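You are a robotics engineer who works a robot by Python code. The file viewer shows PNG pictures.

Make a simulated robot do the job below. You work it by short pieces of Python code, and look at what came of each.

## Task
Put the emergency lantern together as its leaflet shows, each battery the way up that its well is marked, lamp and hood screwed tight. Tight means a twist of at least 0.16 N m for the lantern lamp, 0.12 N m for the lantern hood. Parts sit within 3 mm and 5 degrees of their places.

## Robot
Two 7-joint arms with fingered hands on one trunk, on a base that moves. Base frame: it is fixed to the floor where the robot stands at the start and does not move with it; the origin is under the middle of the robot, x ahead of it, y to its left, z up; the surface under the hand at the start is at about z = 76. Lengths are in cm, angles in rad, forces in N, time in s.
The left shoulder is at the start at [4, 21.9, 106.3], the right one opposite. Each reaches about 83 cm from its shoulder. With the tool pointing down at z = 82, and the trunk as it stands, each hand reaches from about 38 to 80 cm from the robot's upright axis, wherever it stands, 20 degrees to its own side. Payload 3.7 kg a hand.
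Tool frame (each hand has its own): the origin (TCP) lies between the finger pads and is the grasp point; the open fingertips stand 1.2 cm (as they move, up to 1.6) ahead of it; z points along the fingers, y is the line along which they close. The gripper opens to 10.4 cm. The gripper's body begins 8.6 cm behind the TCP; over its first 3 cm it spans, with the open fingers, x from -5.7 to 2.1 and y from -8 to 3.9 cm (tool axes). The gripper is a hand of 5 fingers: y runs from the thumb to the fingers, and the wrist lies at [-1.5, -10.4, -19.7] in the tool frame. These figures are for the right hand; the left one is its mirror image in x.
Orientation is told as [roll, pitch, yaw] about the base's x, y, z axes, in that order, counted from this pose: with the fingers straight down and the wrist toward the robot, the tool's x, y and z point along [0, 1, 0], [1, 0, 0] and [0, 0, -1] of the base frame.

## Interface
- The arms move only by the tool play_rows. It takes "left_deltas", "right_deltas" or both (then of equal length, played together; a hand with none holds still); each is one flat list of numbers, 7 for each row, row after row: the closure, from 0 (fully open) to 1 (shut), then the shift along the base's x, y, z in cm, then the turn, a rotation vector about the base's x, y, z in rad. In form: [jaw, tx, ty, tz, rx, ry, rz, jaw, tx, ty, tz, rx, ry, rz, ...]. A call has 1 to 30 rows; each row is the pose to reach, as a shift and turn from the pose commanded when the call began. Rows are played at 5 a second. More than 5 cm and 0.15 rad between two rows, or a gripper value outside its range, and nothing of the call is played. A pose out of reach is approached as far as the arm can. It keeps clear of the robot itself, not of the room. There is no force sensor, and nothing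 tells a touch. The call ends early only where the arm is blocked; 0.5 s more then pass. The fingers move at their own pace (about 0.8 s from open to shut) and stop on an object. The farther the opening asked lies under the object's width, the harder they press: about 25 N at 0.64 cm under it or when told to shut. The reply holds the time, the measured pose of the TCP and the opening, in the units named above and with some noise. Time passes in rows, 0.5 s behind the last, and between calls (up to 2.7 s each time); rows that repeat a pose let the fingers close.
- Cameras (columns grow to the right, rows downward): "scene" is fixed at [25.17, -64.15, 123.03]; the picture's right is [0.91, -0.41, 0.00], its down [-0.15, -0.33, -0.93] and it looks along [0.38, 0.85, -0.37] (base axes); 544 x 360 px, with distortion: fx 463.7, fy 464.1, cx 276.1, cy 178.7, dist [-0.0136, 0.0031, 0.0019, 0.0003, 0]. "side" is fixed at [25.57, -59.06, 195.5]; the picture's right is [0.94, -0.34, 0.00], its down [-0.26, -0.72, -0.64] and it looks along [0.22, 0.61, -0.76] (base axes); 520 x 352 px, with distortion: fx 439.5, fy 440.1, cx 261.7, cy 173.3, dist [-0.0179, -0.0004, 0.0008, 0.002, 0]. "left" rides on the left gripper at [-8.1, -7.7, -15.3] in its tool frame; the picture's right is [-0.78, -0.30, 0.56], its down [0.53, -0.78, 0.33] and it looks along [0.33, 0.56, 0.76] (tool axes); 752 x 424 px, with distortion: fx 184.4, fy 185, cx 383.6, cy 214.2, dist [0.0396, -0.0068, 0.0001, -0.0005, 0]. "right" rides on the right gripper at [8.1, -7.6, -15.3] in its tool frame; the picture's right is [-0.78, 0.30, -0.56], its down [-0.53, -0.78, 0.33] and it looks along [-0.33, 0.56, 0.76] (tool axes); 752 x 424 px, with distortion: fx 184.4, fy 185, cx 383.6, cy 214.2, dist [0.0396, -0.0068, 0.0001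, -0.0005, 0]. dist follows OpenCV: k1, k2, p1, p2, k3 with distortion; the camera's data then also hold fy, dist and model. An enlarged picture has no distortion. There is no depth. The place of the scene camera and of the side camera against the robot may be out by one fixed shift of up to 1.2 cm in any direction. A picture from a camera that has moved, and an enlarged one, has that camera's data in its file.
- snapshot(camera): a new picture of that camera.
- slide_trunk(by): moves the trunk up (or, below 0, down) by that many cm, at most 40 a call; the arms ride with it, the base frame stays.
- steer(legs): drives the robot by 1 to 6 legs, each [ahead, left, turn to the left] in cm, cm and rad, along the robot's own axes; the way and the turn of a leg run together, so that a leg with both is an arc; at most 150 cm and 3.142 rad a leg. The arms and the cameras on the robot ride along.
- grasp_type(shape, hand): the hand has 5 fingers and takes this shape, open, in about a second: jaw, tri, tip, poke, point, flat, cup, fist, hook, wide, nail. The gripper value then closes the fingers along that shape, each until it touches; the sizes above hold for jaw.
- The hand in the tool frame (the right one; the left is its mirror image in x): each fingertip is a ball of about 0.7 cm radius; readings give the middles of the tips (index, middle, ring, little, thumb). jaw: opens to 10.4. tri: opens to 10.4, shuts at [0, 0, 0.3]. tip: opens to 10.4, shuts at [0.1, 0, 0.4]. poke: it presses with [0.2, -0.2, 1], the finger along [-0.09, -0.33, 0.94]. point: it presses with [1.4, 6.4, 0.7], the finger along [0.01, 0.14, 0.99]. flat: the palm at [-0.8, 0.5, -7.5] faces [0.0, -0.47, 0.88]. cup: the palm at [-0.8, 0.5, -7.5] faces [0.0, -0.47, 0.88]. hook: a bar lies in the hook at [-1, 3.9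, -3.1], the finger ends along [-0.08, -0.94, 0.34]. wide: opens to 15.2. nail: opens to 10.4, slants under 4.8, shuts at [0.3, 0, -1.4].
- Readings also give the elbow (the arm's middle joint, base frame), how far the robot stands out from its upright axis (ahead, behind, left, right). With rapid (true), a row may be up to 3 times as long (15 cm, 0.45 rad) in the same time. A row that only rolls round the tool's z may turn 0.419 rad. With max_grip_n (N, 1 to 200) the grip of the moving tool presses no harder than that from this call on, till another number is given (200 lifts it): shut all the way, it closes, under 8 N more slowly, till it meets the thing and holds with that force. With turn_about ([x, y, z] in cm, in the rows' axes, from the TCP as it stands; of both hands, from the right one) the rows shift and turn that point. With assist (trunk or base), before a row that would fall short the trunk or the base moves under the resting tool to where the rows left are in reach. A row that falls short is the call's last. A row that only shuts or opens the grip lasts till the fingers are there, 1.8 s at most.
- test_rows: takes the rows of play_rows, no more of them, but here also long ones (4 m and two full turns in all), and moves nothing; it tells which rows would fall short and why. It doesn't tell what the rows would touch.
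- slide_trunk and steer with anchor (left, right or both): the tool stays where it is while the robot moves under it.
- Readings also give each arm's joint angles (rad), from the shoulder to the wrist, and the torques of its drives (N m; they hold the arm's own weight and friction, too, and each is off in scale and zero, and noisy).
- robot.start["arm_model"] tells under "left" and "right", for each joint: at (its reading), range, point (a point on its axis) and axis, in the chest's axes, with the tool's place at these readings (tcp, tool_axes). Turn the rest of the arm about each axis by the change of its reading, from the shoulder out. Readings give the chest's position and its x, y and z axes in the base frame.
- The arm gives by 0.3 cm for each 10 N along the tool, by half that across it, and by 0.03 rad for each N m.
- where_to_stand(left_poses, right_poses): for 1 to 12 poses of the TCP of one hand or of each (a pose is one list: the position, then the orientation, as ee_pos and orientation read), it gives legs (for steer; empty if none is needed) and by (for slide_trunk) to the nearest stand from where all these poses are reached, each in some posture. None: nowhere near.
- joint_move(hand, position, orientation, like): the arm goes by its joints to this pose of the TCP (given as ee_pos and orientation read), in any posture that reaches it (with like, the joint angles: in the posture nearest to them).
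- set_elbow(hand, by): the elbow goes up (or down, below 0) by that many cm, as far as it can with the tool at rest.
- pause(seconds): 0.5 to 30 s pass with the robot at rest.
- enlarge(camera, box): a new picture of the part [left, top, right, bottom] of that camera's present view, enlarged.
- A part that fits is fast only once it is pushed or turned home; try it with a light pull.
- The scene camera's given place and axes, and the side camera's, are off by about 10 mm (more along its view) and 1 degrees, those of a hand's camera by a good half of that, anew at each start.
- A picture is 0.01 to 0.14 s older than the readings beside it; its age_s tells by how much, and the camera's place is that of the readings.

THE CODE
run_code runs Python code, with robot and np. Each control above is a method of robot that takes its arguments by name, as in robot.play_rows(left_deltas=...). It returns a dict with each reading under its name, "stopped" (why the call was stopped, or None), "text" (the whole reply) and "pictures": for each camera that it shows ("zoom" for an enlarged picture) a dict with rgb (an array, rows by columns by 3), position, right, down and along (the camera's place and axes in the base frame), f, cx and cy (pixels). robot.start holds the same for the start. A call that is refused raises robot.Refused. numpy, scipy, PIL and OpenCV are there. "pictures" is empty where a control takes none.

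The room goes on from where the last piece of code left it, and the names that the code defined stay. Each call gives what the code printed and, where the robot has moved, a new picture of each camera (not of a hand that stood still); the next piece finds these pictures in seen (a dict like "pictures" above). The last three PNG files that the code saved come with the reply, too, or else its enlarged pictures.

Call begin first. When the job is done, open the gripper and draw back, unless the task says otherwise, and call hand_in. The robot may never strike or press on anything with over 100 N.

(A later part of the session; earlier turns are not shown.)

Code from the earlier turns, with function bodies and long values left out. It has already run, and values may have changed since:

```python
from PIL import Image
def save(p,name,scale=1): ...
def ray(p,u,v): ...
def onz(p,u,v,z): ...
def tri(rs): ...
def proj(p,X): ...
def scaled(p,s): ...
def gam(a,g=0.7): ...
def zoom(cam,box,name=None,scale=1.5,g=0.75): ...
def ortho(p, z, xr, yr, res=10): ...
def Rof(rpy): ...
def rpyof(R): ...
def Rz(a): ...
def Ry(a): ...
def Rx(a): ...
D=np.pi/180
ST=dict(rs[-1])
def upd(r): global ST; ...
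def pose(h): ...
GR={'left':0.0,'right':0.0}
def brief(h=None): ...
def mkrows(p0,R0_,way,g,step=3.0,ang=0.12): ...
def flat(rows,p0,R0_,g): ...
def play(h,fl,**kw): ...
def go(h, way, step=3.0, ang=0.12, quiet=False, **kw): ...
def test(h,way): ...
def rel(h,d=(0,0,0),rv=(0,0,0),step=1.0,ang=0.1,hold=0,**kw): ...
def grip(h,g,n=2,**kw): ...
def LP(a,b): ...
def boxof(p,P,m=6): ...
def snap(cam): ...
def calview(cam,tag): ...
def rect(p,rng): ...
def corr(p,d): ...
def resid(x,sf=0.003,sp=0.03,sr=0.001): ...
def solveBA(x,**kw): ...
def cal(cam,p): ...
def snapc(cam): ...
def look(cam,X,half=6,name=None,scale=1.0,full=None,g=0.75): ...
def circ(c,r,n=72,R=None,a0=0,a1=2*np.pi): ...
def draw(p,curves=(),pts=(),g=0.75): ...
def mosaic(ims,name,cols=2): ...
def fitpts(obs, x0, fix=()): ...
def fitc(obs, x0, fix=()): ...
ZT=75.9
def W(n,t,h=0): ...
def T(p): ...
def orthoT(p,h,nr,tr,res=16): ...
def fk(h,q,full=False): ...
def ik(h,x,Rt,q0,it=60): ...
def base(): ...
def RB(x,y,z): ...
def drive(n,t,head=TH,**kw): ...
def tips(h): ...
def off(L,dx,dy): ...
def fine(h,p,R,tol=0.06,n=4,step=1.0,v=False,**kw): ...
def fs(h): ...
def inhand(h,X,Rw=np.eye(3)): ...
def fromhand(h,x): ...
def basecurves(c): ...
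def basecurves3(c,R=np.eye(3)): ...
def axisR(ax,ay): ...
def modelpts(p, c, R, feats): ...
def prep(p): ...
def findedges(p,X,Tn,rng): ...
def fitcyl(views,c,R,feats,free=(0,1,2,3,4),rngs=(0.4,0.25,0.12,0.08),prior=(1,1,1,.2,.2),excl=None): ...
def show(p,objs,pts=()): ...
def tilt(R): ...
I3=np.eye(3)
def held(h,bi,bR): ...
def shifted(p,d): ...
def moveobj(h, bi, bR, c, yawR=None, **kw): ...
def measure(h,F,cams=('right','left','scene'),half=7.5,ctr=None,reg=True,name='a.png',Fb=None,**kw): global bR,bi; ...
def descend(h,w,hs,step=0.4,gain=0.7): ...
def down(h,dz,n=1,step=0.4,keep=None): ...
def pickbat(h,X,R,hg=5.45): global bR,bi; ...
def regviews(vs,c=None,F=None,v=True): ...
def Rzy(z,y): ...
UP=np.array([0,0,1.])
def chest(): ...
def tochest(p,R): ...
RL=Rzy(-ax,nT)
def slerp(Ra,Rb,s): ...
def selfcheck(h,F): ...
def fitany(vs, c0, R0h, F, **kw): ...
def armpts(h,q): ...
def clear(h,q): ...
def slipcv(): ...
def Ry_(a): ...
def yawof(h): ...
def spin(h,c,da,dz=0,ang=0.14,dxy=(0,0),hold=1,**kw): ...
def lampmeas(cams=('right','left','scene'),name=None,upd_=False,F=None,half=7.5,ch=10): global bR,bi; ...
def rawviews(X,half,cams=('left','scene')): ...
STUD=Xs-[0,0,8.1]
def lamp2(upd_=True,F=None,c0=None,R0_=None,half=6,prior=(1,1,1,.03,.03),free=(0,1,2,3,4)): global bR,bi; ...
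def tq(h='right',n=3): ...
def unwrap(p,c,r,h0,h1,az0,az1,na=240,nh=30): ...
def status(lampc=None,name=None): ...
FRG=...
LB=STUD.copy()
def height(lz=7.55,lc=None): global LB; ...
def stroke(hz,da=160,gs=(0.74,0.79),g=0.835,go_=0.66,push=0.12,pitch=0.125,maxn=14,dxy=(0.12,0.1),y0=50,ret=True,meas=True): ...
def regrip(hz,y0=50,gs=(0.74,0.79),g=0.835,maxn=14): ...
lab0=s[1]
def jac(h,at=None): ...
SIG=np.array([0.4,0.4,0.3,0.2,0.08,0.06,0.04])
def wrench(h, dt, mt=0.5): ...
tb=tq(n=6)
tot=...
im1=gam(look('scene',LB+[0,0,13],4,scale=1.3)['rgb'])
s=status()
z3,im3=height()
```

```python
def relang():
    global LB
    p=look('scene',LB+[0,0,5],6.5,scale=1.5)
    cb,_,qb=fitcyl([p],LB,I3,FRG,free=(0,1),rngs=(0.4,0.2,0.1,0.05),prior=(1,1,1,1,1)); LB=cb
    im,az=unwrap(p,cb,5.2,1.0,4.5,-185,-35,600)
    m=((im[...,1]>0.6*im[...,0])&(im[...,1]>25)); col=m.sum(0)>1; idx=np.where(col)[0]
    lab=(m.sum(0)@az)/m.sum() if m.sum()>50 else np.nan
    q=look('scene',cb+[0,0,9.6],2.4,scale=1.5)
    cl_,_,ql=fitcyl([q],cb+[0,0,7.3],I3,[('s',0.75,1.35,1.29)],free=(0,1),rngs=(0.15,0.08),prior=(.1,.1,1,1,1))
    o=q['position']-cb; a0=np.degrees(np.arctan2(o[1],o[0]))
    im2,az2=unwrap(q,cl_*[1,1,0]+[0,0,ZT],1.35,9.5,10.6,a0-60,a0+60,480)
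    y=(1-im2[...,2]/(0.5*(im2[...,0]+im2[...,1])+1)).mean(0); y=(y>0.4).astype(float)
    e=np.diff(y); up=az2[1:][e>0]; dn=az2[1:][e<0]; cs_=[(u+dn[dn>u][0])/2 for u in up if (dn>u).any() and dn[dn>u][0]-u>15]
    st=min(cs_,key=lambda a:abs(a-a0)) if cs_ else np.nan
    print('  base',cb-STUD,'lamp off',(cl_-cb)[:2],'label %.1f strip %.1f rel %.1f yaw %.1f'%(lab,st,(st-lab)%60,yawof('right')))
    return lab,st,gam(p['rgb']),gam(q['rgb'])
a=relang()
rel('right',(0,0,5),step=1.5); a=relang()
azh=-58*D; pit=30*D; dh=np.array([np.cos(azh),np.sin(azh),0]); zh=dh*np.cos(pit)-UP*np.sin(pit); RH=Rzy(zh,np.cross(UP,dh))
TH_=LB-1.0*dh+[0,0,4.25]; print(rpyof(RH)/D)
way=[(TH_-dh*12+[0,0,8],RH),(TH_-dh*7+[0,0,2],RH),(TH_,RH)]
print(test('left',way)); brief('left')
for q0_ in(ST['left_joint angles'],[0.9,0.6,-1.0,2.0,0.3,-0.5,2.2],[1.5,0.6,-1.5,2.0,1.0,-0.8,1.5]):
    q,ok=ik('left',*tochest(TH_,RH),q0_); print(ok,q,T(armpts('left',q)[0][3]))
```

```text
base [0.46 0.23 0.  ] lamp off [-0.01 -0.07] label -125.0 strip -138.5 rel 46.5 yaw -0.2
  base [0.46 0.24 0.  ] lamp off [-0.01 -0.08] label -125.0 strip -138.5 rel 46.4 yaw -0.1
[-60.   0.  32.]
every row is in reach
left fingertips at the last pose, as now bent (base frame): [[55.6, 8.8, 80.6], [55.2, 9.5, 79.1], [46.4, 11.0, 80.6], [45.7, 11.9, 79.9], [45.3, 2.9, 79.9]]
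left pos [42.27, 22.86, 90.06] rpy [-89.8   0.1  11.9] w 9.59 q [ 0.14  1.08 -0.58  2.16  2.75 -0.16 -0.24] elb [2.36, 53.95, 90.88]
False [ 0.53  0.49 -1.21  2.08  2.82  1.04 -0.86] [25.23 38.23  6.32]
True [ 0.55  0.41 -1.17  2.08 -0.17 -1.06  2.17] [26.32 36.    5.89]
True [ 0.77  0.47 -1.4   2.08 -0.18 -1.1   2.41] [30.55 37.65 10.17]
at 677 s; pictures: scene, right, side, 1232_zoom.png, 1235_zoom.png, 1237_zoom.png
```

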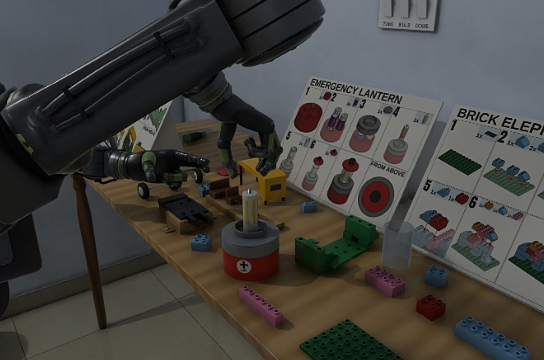

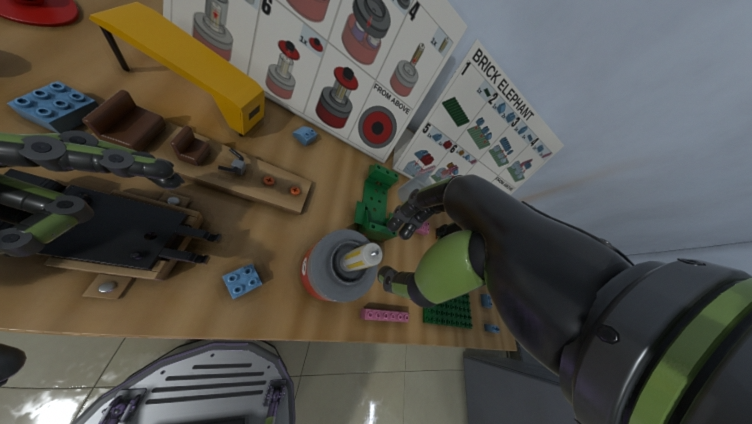

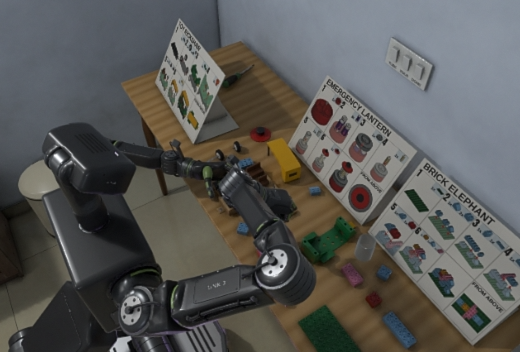

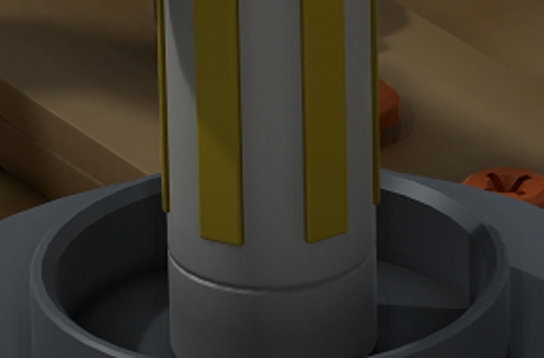

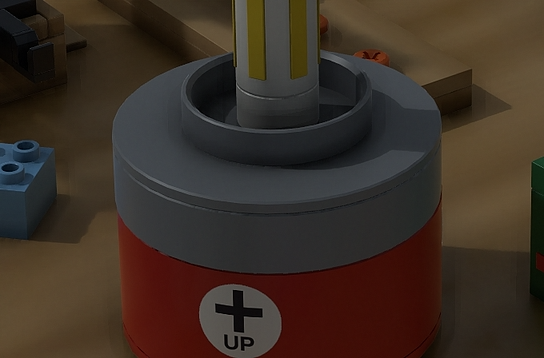

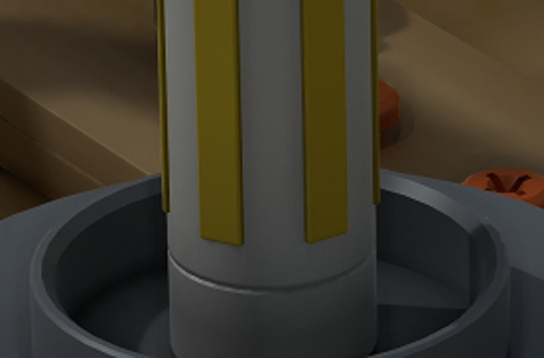

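```python
PRE=TH_-dh*12+[0,0,10]
for q0_ in([1.2,0.6,-1.8,2.1,0.0,-1.0,2.4],[1.5,0.7,-2.0,2.1,0.2,-1.0,2.4],[1.0,0.8,-1.5,2.1,0.0,-1.0,2.4]):
    q,ok=ik('left',*tochest(PRE,RH),q0_); q2,ok2=ik('left',*tochest(TH_,RH),q); print(ok,q,T(armpts('left',q)[0][3]),ok2,q2,T(armpts('left',q2)[0][3]))
qpre,ok=ik('left',*tochest(PRE,RH),[1.2,0.6,-1.8,2.1,0.0,-1.0,2.4])
q0=np.array(ST['left_joint angles'])
for s_ in np.linspace(0,1,6):
    Pj,x=armpts('left',q0+(qpre-q0)*s_); print(s_,T(x),T(Pj[3]),T(Pj[5]))
print(T(pose('right')[0]))
```

```text
False [ 1.26  0.93 -1.64  2.47  0.09 -1.04  2.62] [29.36 49.23 24.46] True [ 1.06  0.47 -1.71  2.08 -0.17 -1.15  2.71] [35.23 37.81 16.36]
False [ 1.46  0.91 -1.85  2.47  0.04 -1.04  2.77] [30.61 48.86 27.9 ] True [ 1.22  0.44 -1.87  2.08 -0.15 -1.17  2.88] [37.41 36.99 20.05]
False [ 1.06  0.92 -1.42  2.47  0.13 -1.06  2.47] [27.96 49.12 20.92] True [ 0.89  0.48 -1.53  2.08 -0.17 -1.12  2.54] [32.57 37.97 12.61]
0.0 [46.16 13.38 14.24] [13.61 52.27 15.32] [35.73 33.13 12.87]
0.2 [39.74  7.16 14.59] [17.12 51.66 15.45] [36.05 29.22 14.92]
0.4 [35.51  4.25 11.23] [20.67 51.05 16.44] [35.71 25.84 17.07]
0.6000000000000001 [36.21  4.18  7.31] [24.04 50.43 18.31] [34.81 23.14 19.11]
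0.8 [41.56  5.46  7.16] [27.   49.82 21.01] [33.5  21.2  20.87]
1.0 [47.57  6.5  13.77] [29.36 49.23 24.46] [31.96 20.07 22.31]
[50.35 -5.56 19.27]
at 677 s; pictures: none, as the robot has not moved
```

```python
go('right',[(W(50,-8,24),Ry_(0)),(W(50,-20,24),Ry_(0))])
upd(robot.slide_trunk(by=6)); drive(2,3); 
HI=W(50,14,30)
go('left',[(HI,RL)]); print(chest()[0])
qh,ok=ik('left',*tochest(HI,RH),[1.1,0.6,-1.6,2.1,0.0,-1.0,2.4]); print(ok,qh)
q0=np.array(ST['left_joint angles'])
for s_ in np.linspace(0,1,6):
    Pj,x=armpts('left',q0+(qh-q0)*s_); print(s_,T(x),T(Pj[3]),T(Pj[5]))
q2,ok2=ik('left',*tochest(TH_,RH),qh); print(ok2,q2,T(armpts('left',q2)[0][3]))
```

```text
right pos [53.23, -9.09, 99.83] rpy [ 0.1  0.  -0.2] w 3.78 q [ 2.32  1.02 -1.96  2.19 -1.74  1.43 -1.77] elb [33.78, -38.39, 118.68]
drive None [1.76 3.09 0.22] [2.36 2.66] [49.3, 36.6, 57.2, 54.8]
left pos [46.22, 24.21, 105.71] rpy [-89.8   0.1  11.9] w 9.59 q [ 0.84  1.12 -0.97  2.02  2.44 -0.15  0.41] elb [6.35, 55.34, 103.28]
[  1.64   3.4  112.63]
True [ 1.5   1.15 -1.42  2.31  0.73 -0.8   2.23]
0.0 [50.11 13.64 29.94] [17.66 52.76 27.5 ] [39.71 33.4  28.56]
0.2 [46.71 10.81 29.59] [18.66 52.81 29.1 ] [39.07 31.8  30.98]
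0.4 [44.91  9.68 28.05] [19.44 52.86 30.79] [38.15 30.37 33.21]
0.6000000000000001 [45.18 10.13 26.71] [19.98 52.92 32.55] [36.98 29.13 35.22]
0.8 [47.22 11.77 27.  ] [20.3  52.98 34.35] [35.61 28.07 37.  ]
1.0 [50. 14. 30.] [20.37 53.04 36.15] [34.08 27.19 38.55]
True [ 0.89  0.45 -1.59  1.82 -0.27 -0.91  2.67] [28.63 36.94 18.21]
at 686 s; pictures: scene, right, left, side
```

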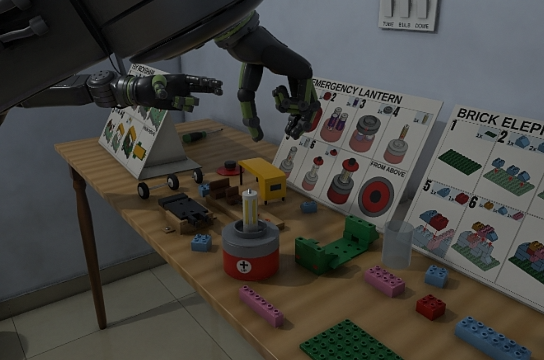

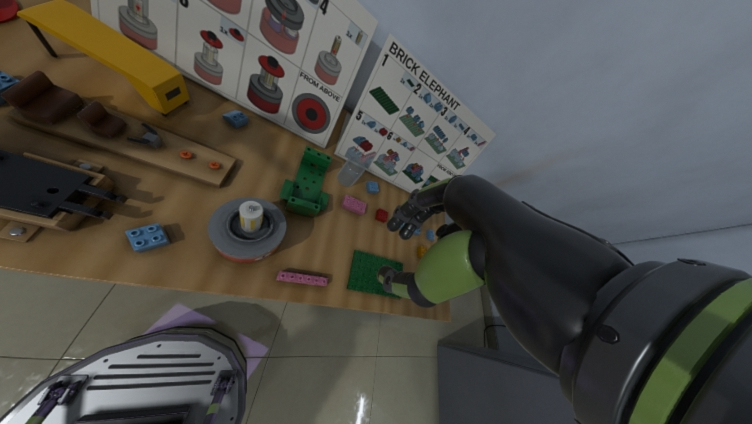

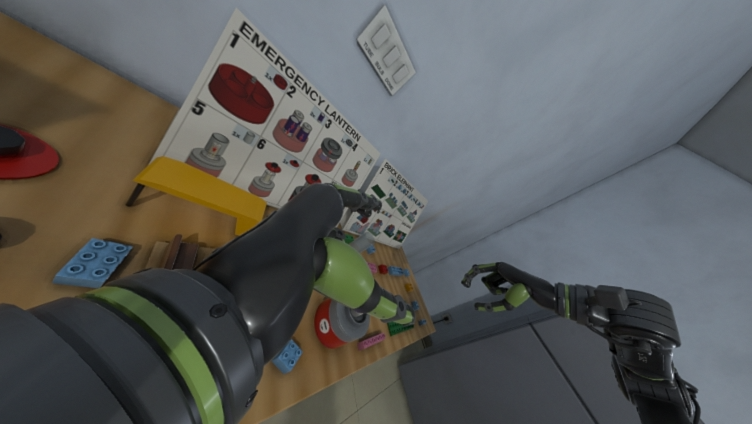

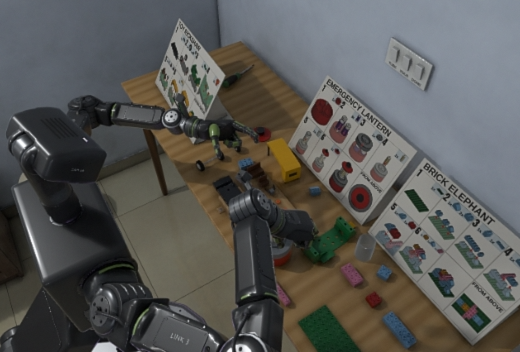

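```python
r=upd(robot.joint_move(hand='left',position=[float(x) for x in HI],orientation=[float(x) for x in rpyof(RH)],like=[float(x) for x in qh])); brief('left')
upd(robot.grasp_type(shape='wide',hand='left')); GR['left']=0; grip('left',0.17)
way=[(TH_-dh*7+[0,0,10],RH),(TH_-dh*5+[0,0,3.5],RH)]; print(test('left',way+[(TH_,RH)]).split('\n')[0])
go('left',way,step=2); print(T(ST['left_elbow']),[T(x) for x in tips('left')])
ims=[draw(look(c,LB-dh*5+[0,0,4],13,scale=s_),[],tips('left')) for c,s_ in(('scene',1.3),('side',1.3),('right',1),('left',1))]; mosaic(ims,'a.png')
```

```text
left pos [46.0, 24.04, 105.88] rpy [-60.    0.3  31.9] w 9.59 q [ 1.44  1.13 -1.36  2.32  0.72 -0.82  2.22] elb [9.04, 56.3, 111.65]
every row is in reach
left pos [47.92, 10.43, 83.73] rpy [-60.    0.2  31.9] w 12.61 q [ 0.91  0.62 -1.55  2.03 -0.19 -0.93  2.6 ] elb [17.8, 46.73, 96.21]
[27.13 42.01 20.31] [array([55.63,  2.67,  8.49]), array([55.35,  3.33,  7.09]), array([55.01,  4.55,  5.79]), array([53.85,  6.75,  5.38]), array([42.23, -1.87,  8.03])]
at 698 s; pictures: scene, left, side, a.png
```

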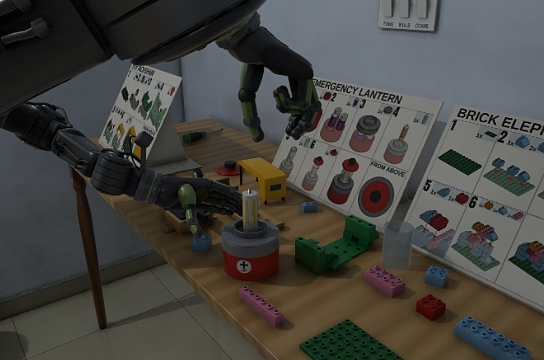

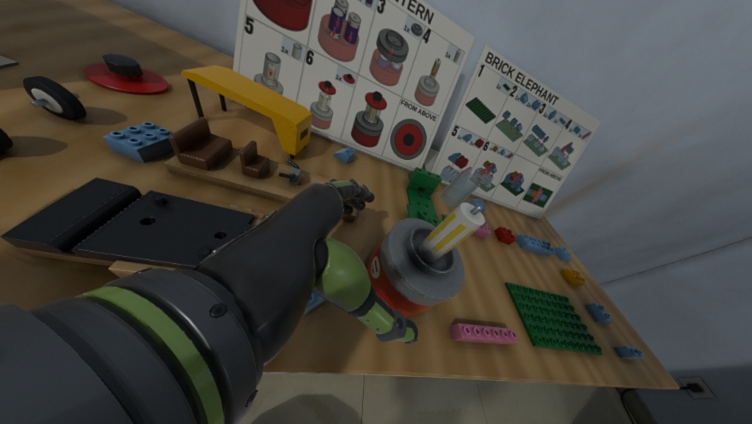

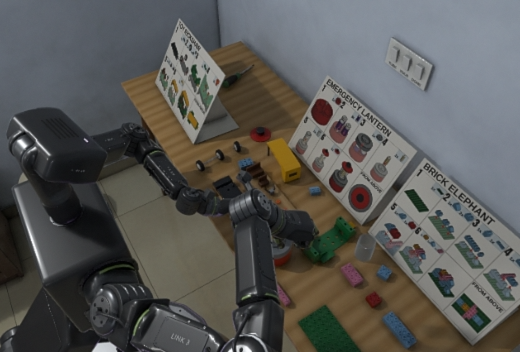

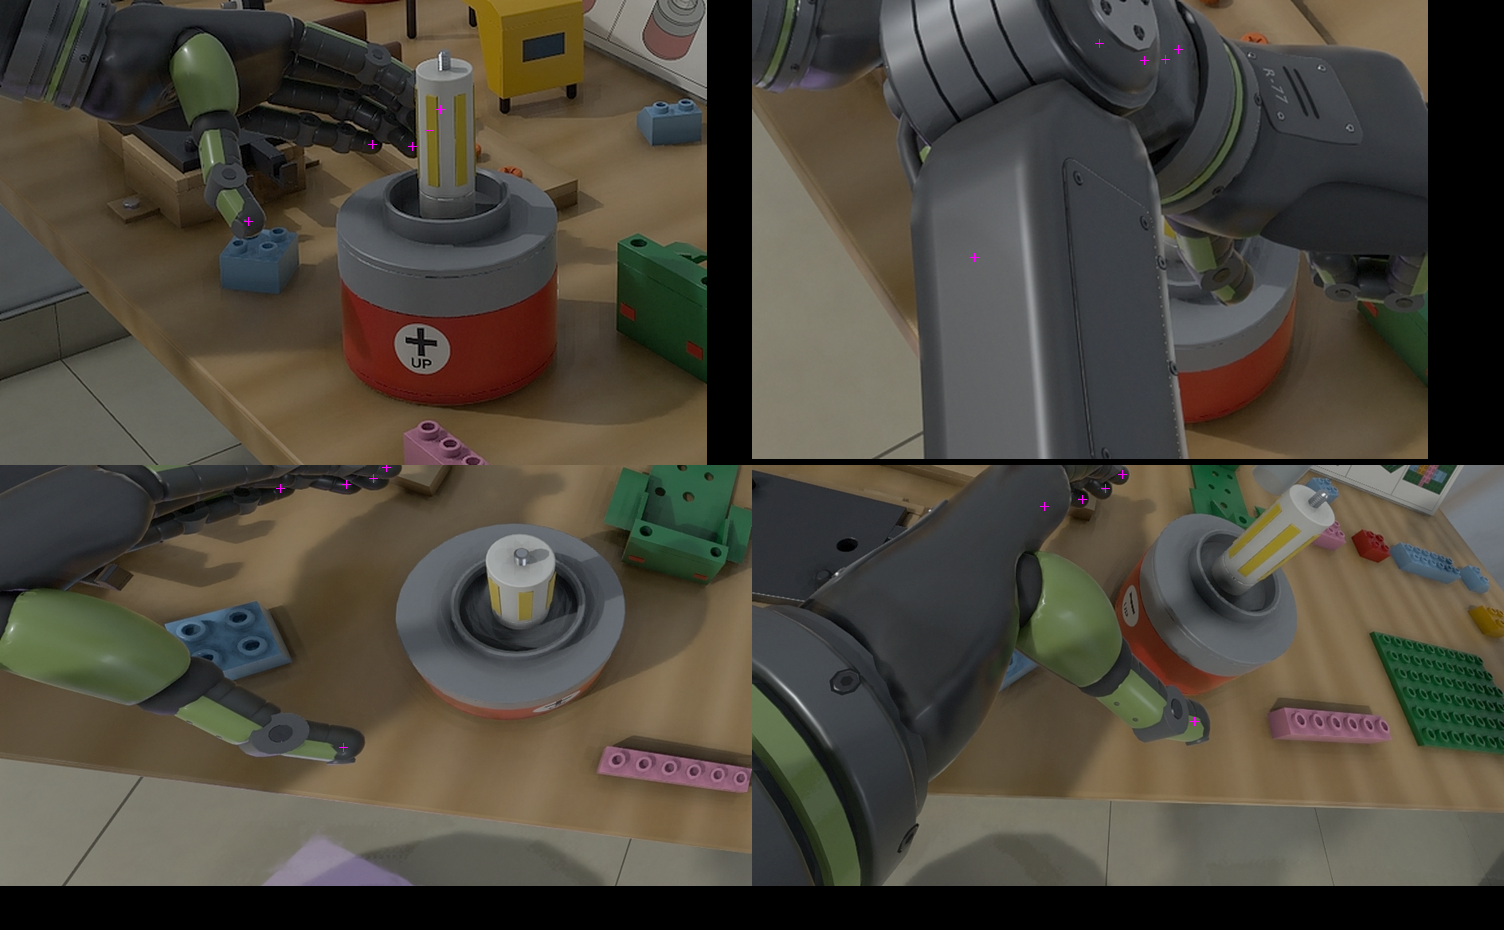

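```python
go('left',[(TH_-dh*1.5+[0,0,0.6],RH)],step=1.0); fine('left',TH_,RH,n=2,step=0.6); fs('left'); print(T(ST['left_elbow']),[np.round([np.hypot(*(x-LB)[:2]),x[2]-ZT],2) for x in tips('left')])
ims=[draw(look(c,LB-dh*3+[0,0,4],11,scale=s_),[],tips('left')) for c,s_ in(('scene',1.3),('right',1),('left',1))]; mosaic(ims,'a.png'); a=relang()
```

```text
left pos [49.45, 7.3, 80.84] rpy [-60.1  -0.5  31.9] w 12.61 q [ 0.84  0.49 -1.54  1.88 -0.28 -0.91  2.61] elb [18.57, 43.32, 93.56]
left g 0.17 w 12.61 tips [[-0.57, 7.02, -0.38], [0.99, 6.99, -0.3]] [0.02, -7.12, -0.38] pos [50.04, 6.11, 80.1]
[27.43 37.18 16.96] [array([6.95, 4.87]), array([7.08, 3.48]), array([7.61, 2.18]), array([8.66, 1.78]), array([7.45, 4.39])]
  base [0.49 0.32 0.  ] lamp off [-0.28 -0.81] label -125.1 strip -138.4 rel 46.7 yaw -0.2
at 701 s; pictures: scene, left, side, a.png
```

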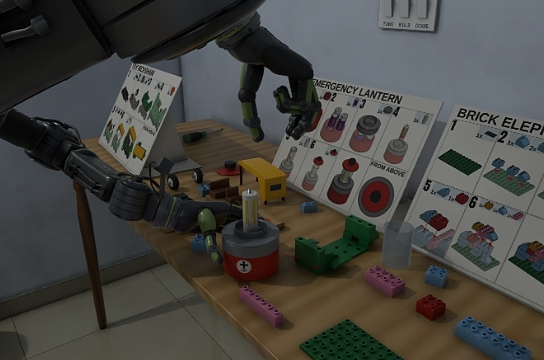

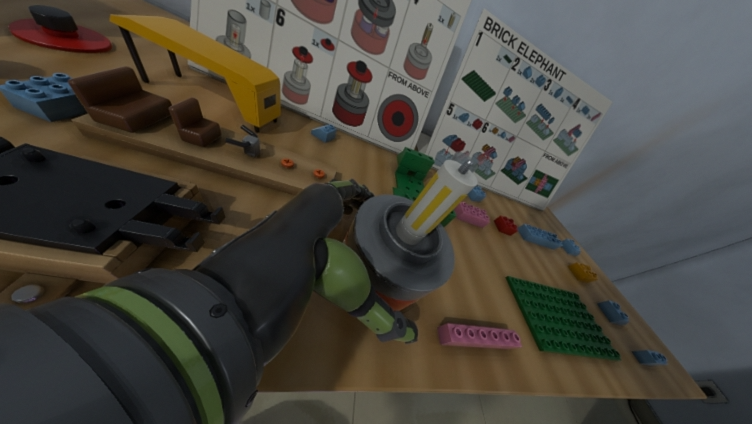

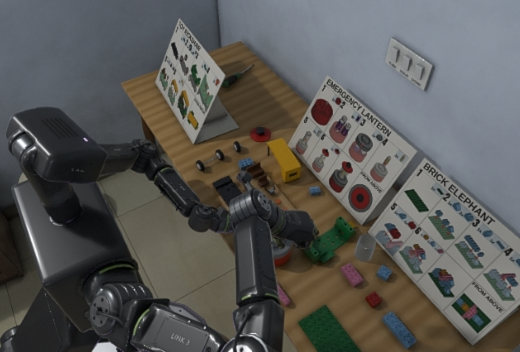

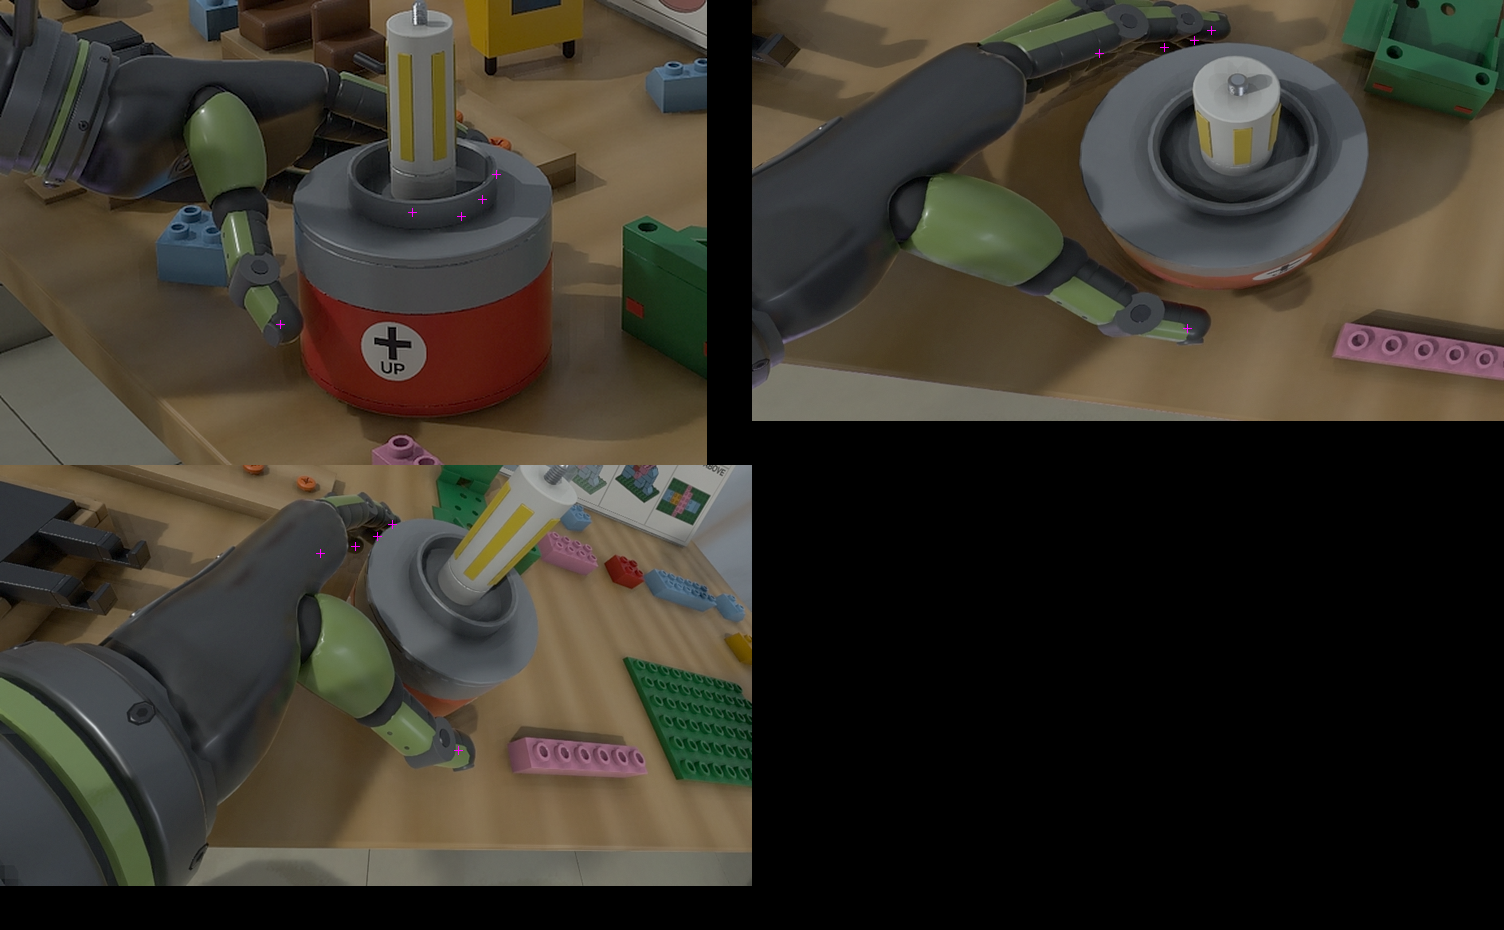

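```python
rel('left',0.6*dh+0.2*RH[:,1],step=0.4,hold=1)
def lrad(): print('   left w',ST['left_gripper_width'],[list(np.round([np.hypot(*(x-LB)[:2]),x[2]-ZT],2)) for x in tips('left')],ST['left_ee_pos'])
for gg in(0.25,0.30,0.335): grip('left',gg,n=2,max_grip_n=14); lrad()
a=relang()
grip('left',0.37,n=3,max_grip_n=14); lrad(); a=relang()
ims=[draw(look(c,LB-dh*2+[0,0,4],9,scale=s_),[],tips('left')) for c,s_ in(('scene',1.3),('right',1))]; mosaic(ims,'a.png')
```

```text
left w 11.42 [[np.float64(6.42), np.float64(4.81)], [np.float64(6.54), np.float64(3.21)], [np.float64(6.85), np.float64(2.13)], [np.float64(7.51), np.float64(1.57)], [np.float64(6.43), np.float64(4.34)]] [50.63, 5.76, 80.16]
   left w 10.42 [[np.float64(6.06), np.float64(4.74)], [np.float64(5.9), np.float64(3.12)], [np.float64(5.71), np.float64(1.92)], [np.float64(6.46), np.float64(1.39)], [np.float64(5.89), np.float64(4.18)]] [50.59, 5.81, 80.16]
   left w 9.75 [[np.float64(6.11), np.float64(4.77)], [np.float64(5.78), np.float64(3.15)], [np.float64(5.76), np.float64(1.93)], [np.float64(6.51), np.float64(1.41)], [np.float64(5.73), np.float64(4.21)]] [50.63, 5.84, 80.17]
  base [0.8  0.24 0.  ] lamp off [-0.34 -0.87] label -150.6 strip -137.8 rel 12.9 yaw -0.1
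   left w 9.9 [[np.float64(5.85), np.float64(4.72)], [np.float64(5.57), np.float64(3.25)], [np.float64(5.6), np.float64(2.02)], [np.float64(6.44), np.float64(1.53)], [np.float64(5.86), np.float64(4.29)]] [50.64, 5.79, 80.27]
  base [0.85 0.14 0.  ] lamp off [-0.07 -0.08] label -151.6 strip -137.7 rel 13.9 yaw -0.1
at 706 s; pictures: scene, left, side, a.png
```

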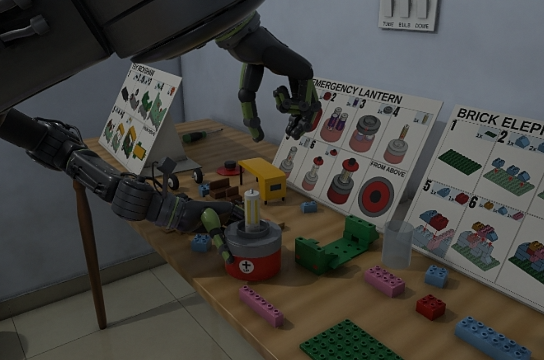

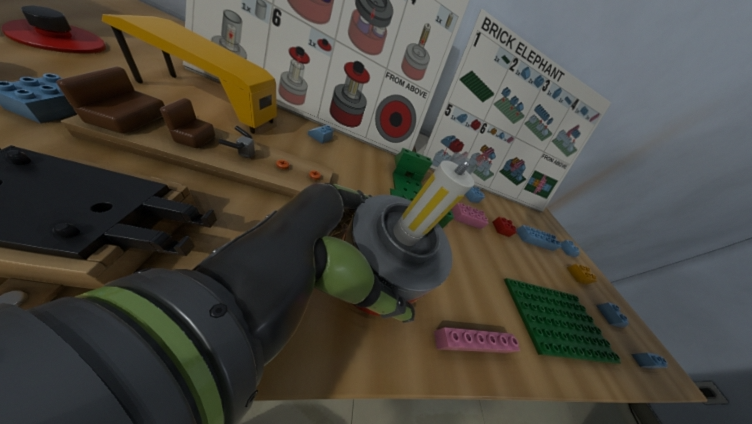

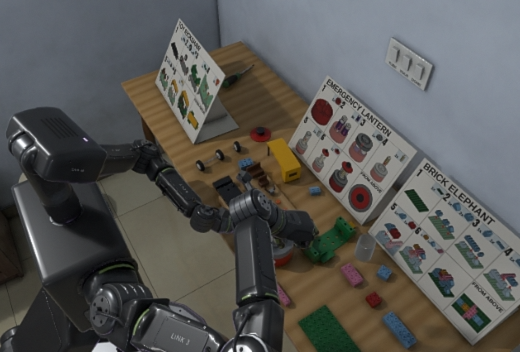

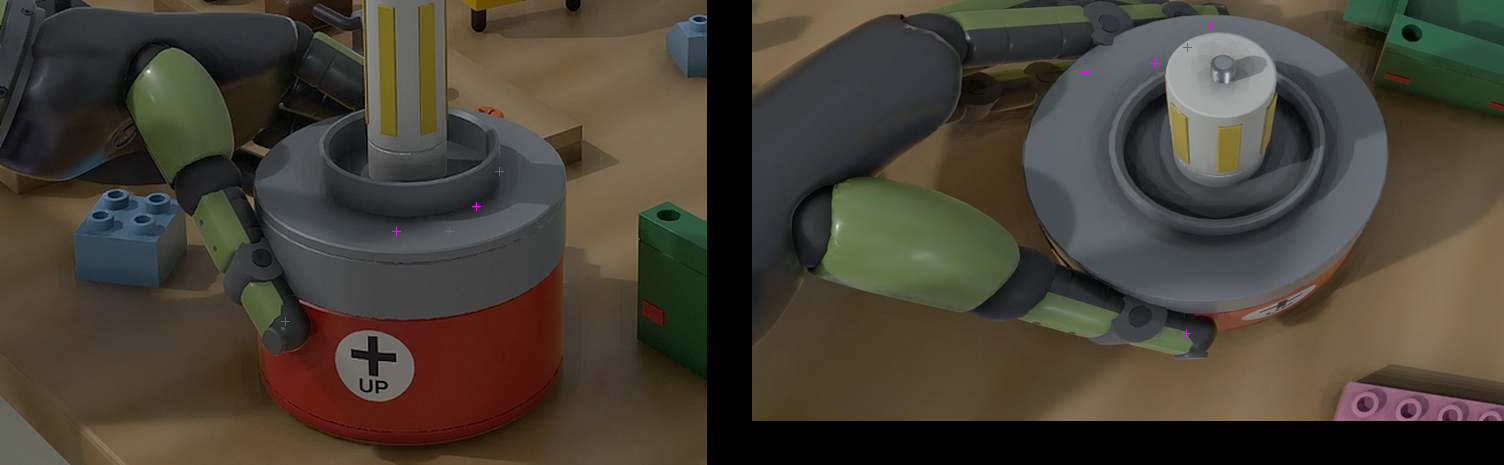

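```python
import inspect
print(pose('right'),pose('left'),GR,LB)
print(T(pose('right')[0]))
```

```text
(array([ 48.97,  -9.87, 105.82]), array([[ 0.,  1.,  0.],
       [ 1., -0.,  0.],
       [ 0.,  0., -1.]])) (array([50.64,  5.79, 80.27]), array([[-0.27,  0.85,  0.46],
       [ 0.43,  0.53, -0.73],
       [-0.86,  0.  , -0.5 ]])) {'left': 0.37, 'right': 0.66} [51.2   5.13 75.9 ]
[ 45.85 -19.84  29.92]
at 706 s; pictures: none, as the robot has not moved
```

```python
a=look('scene',LB+[0,0,10],16,name='a.png')
b=look('side',LB+[0,0,10],18,name='b.png')
print(ST['left_gripper_width'], tips('left'))
```

```text
9.9 [[55.94  8.59 80.62]
 [55.24  9.02 79.15]
 [54.46  9.75 77.92]
 [53.05 11.38 77.43]
 [45.89  2.64 80.19]]
at 706 s; pictures: a.png, b.png
```

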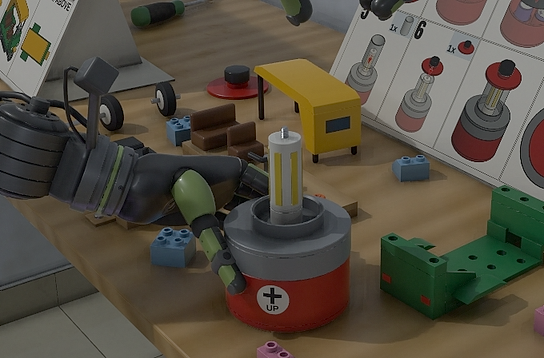

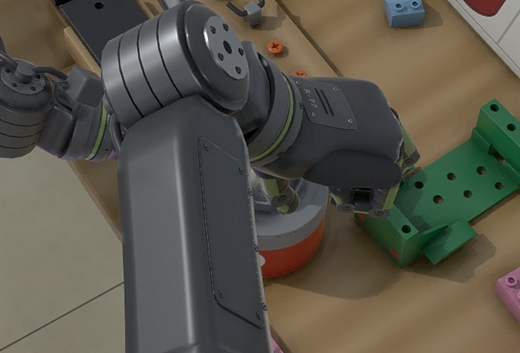

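```python
def relang(hl=(9.5,10.6)):
    global LB
    p=look('scene',LB+[0,0,5],6.5,scale=1.5)
    cb,_,qb=fitcyl([p],LB,I3,FRG,free=(0,1),rngs=(0.4,0.2,0.1,0.05),prior=(1,1,1,1,1)); LB=cb
    im,az=unwrap(p,cb,5.2,1.0,4.5,-150,-35,600)
    # white label: blue channel high too
    m=((im[...,2]>0.55*im[...,0])&(im[...,1]>0.6*im[...,0])&(im[...,1]>25)); col=m.sum(0)>1; idx=np.where(col)[0]
    lab=(m.sum(0)@az)/m.sum() if m.sum()>50 else np.nan
    q=look('scene',cb+[0,0,9.6],2.4,scale=1.5)
    cl_,_,ql=fitcyl([q],cb+[0,0,7.3],I3,[('s',0.75,1.35,1.29)],free=(0,1),rngs=(0.15,0.08),prior=(.1,.1,1,1,1))
    o=q['position']-cb; a0=np.degrees(np.arctan2(o[1],o[0]))
    im2,az2=unwrap(q,cl_*[1,1,0]+[0,0,ZT],1.35,hl[0],hl[1],a0-60,a0+60,480)
    y=(1-im2[...,2]/(0.5*(im2[...,0]+im2[...,1])+1)).mean(0); y=(y>0.4).astype(float)
    e=np.diff(y); up=az2[1:][e>0]; dn=az2[1:][e<0]; cs_=[(u+dn[dn>u][0])/2 for u in up if (dn>u).any() and dn[dn>u][0]-u>15]
    st=min(cs_,key=lambda a:abs(a-a0)) if cs_ else np.nan
    print('  base',LB,'lamp off',(cl_-cb)[:2],'label %.1f [%.0f %.0f] strip %.1f rel %.1f yaw %.1f'%(lab,az[idx[0]],az[idx[-1]],st,(st-lab)%60,yawof('right')))
    return lab,st,gam(p['rgb']),gam(q['rgb'])
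r0=relang(); r1=relang()
p0,R0=pose('right')
way=[(np.array([p0[0],p0[1],ZT+30]),Ry_(30)),(LB+[0,0,30],Ry_(50)),(LB+[0,0,21],Ry_(50))]
test('right',way)
```

```text
base [51.19  5.11 75.9 ] lamp off [-0.07 -0.07] label -124.8 [-139 -110] strip -137.7 rel 47.1 yaw -0.1
  base [51.19  5.1  75.9 ] lamp off [-0.06 -0.07] label -124.7 [-139 -110] strip -137.7 rel 47.0 yaw -0.1
at 706 s; pictures: scene, side, 1298_zoom.png, 1300_zoom.png, 1302_zoom.png
```

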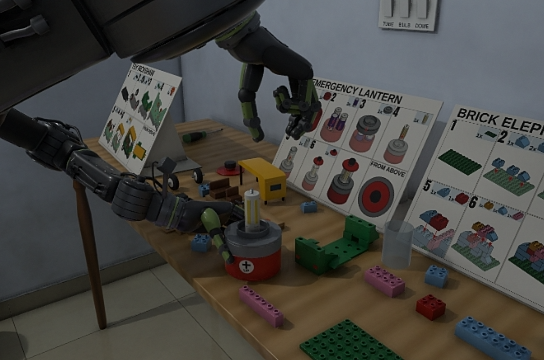

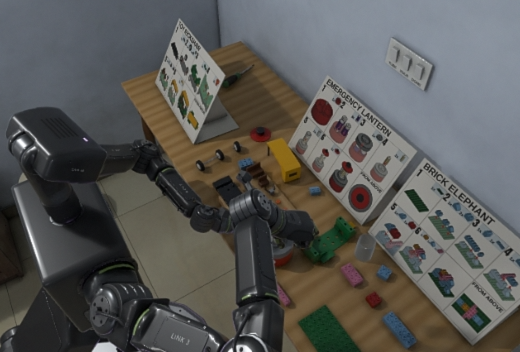

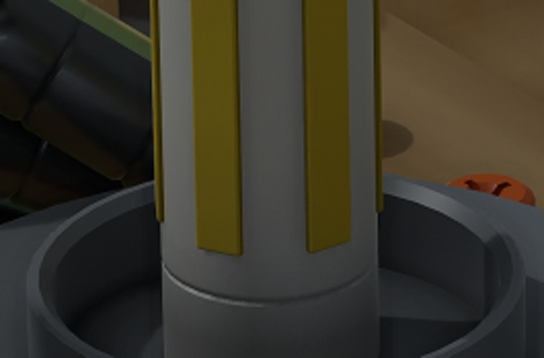

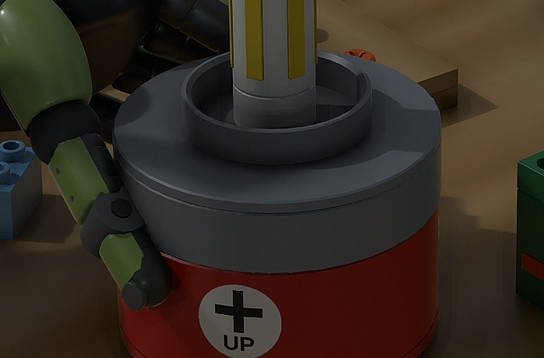

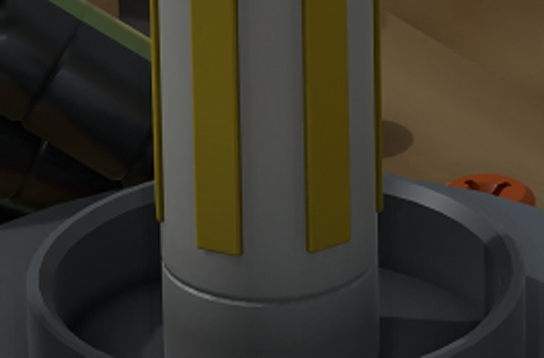

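```python
print(test('right',way))
ok=go('right',way)
if ok: ok=go('right',[(LB+[0,0,17],Ry_(50))],step=1.5)
a=look('scene',LB+[0,0,12],16,name='a.png')
print(ST['right_joint angles'] if 'right_joint angles' in ST else ST.keys())
```

```text
every row is in reach
right fingertips at the last pose, as now bent (base frame): [[52.1, 7.7, 96.5], [53.5, 6.5, 96.6], [52.7, 3.1, 102.5], [53.4, 2.3, 103.1], [49.5, 3.2, 96.7]]
right pos [51.09, 5.15, 96.94] rpy [ 0.2  0.1 49.6] w 3.78 q [ 1.97  0.74 -1.94  1.95 -1.72  0.84 -2.47] elb [37.12, -31.74, 121.71]
right pos [51.31, 4.96, 92.96] rpy [-0.2  0.1 50.2] w 3.78 q [ 1.91  0.74 -1.99  1.95 -1.83  0.77 -2.43] elb [37.57, -31.52, 119.9]
[1.906, 0.737, -1.99, 1.948, -1.827, 0.766, -2.433]
at 711 s; pictures: scene, right, side, a.png
```

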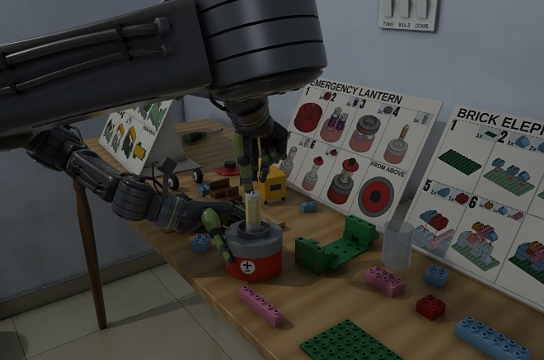

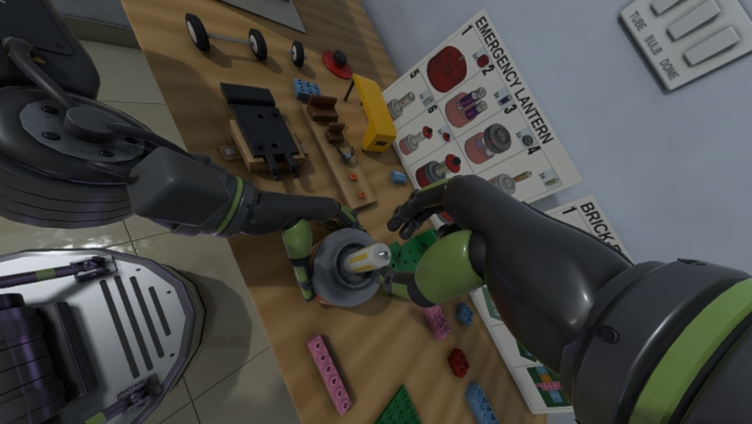

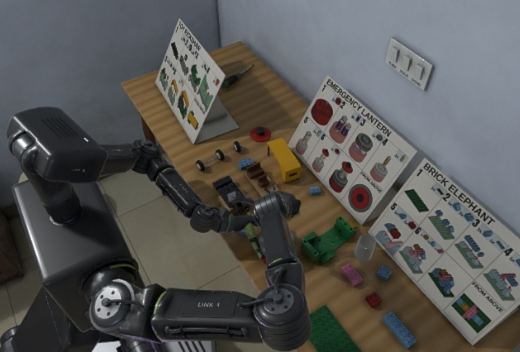

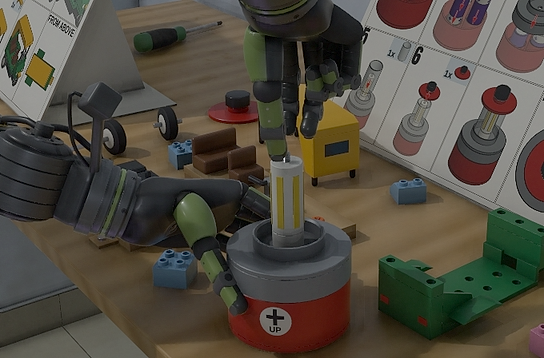

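```python
fine('right',LB+[0,0,15.5],Ry_(50),n=2,tol=0.1)
regrip(14.3,y0=50,g=0.835,maxn=14)
grip('right',0.87,n=2,max_grip_n=200)
print(pose('right')[0]-LB,ST['right_gripper_width'])
t0=tq('right',3); tl0=ST['left_joint torques']
r=relang()
spin('right',pose('right')[0],-15,ang=0.05)
t1=tq('right',3); print(t1-t0, wrench('right',t1-t0))
r2=relang(); print(ST['right_gripper_width'])
a=look('scene',LB+[0,0,11],8,name='a.png')
```

```text
[-0.02 -0.05 14.22] 1.73
  base [51.64  5.03 75.9 ] lamp off [-0.2  -0.89] label -118.7 [-134 -105] strip -133.9 rel 44.8 yaw 50.2
[ 0.8   0.27  0.74  0.21 -0.21  0.28  0.16] (array([-2.28, -0.64,  2.24, -0.1 , -0.58, -0.48]), array([0.75, 1.22, 0.85, 0.24, 0.19, 0.11]))
  base [51.7   4.89 75.9 ] lamp off [-0.39 -0.98] label -124.5 [-139 -110] strip -83.8 rel 40.7 yaw 35.4
1.83
at 722 s; pictures: scene, right, side, a.png
```

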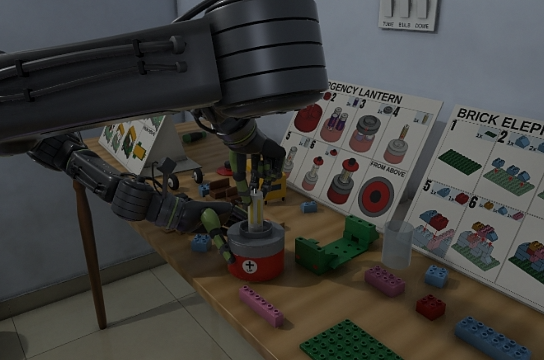

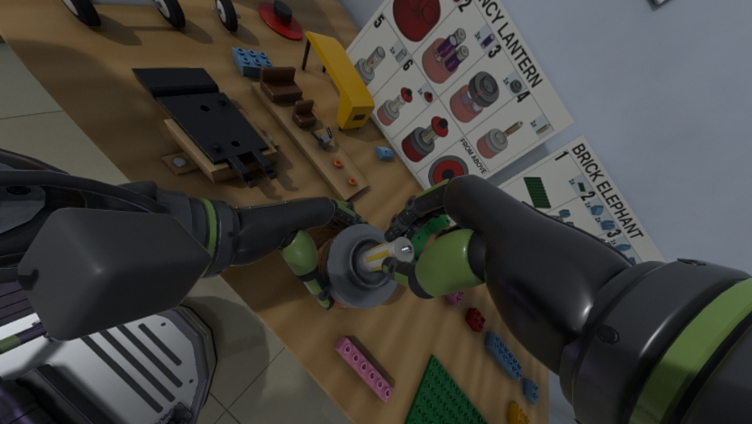

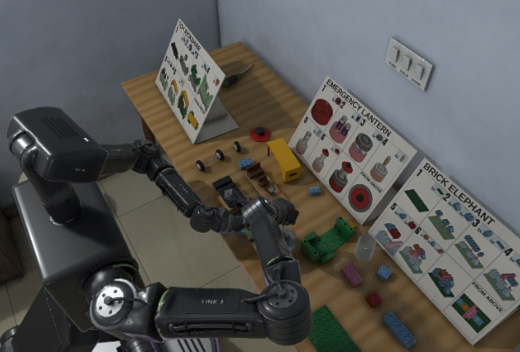

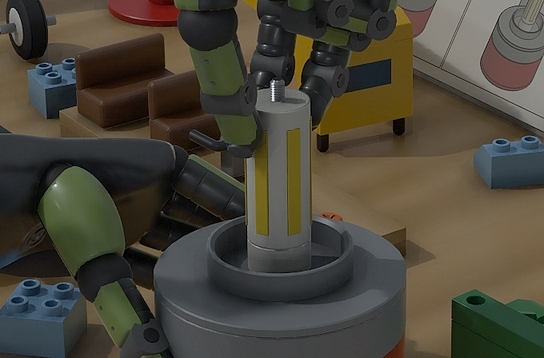

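```python
Image.fromarray(np.vstack([np.hstack([r[2],r[3]]),np.hstack([r2[2],r2[3]])])).save('a.png')
b=look('right',LB+[0,0,11],6,name='b.png')
c=look('left',LB+[0,0,9],9,name='c.png')
print(tips('right')-LB, pose('left')[0], ST['left_gripper_width'])
```

```text
[[-0.1   1.49 13.99]
 [ 1.49  0.47 13.87]
 [ 0.57 -2.19 20.68]
 [ 1.23 -3.09 21.11]
 [-1.68 -0.76 13.92]] [50.49  5.69 80.19] 9.86
at 722 s; pictures: a.png, b.png, c.png
```

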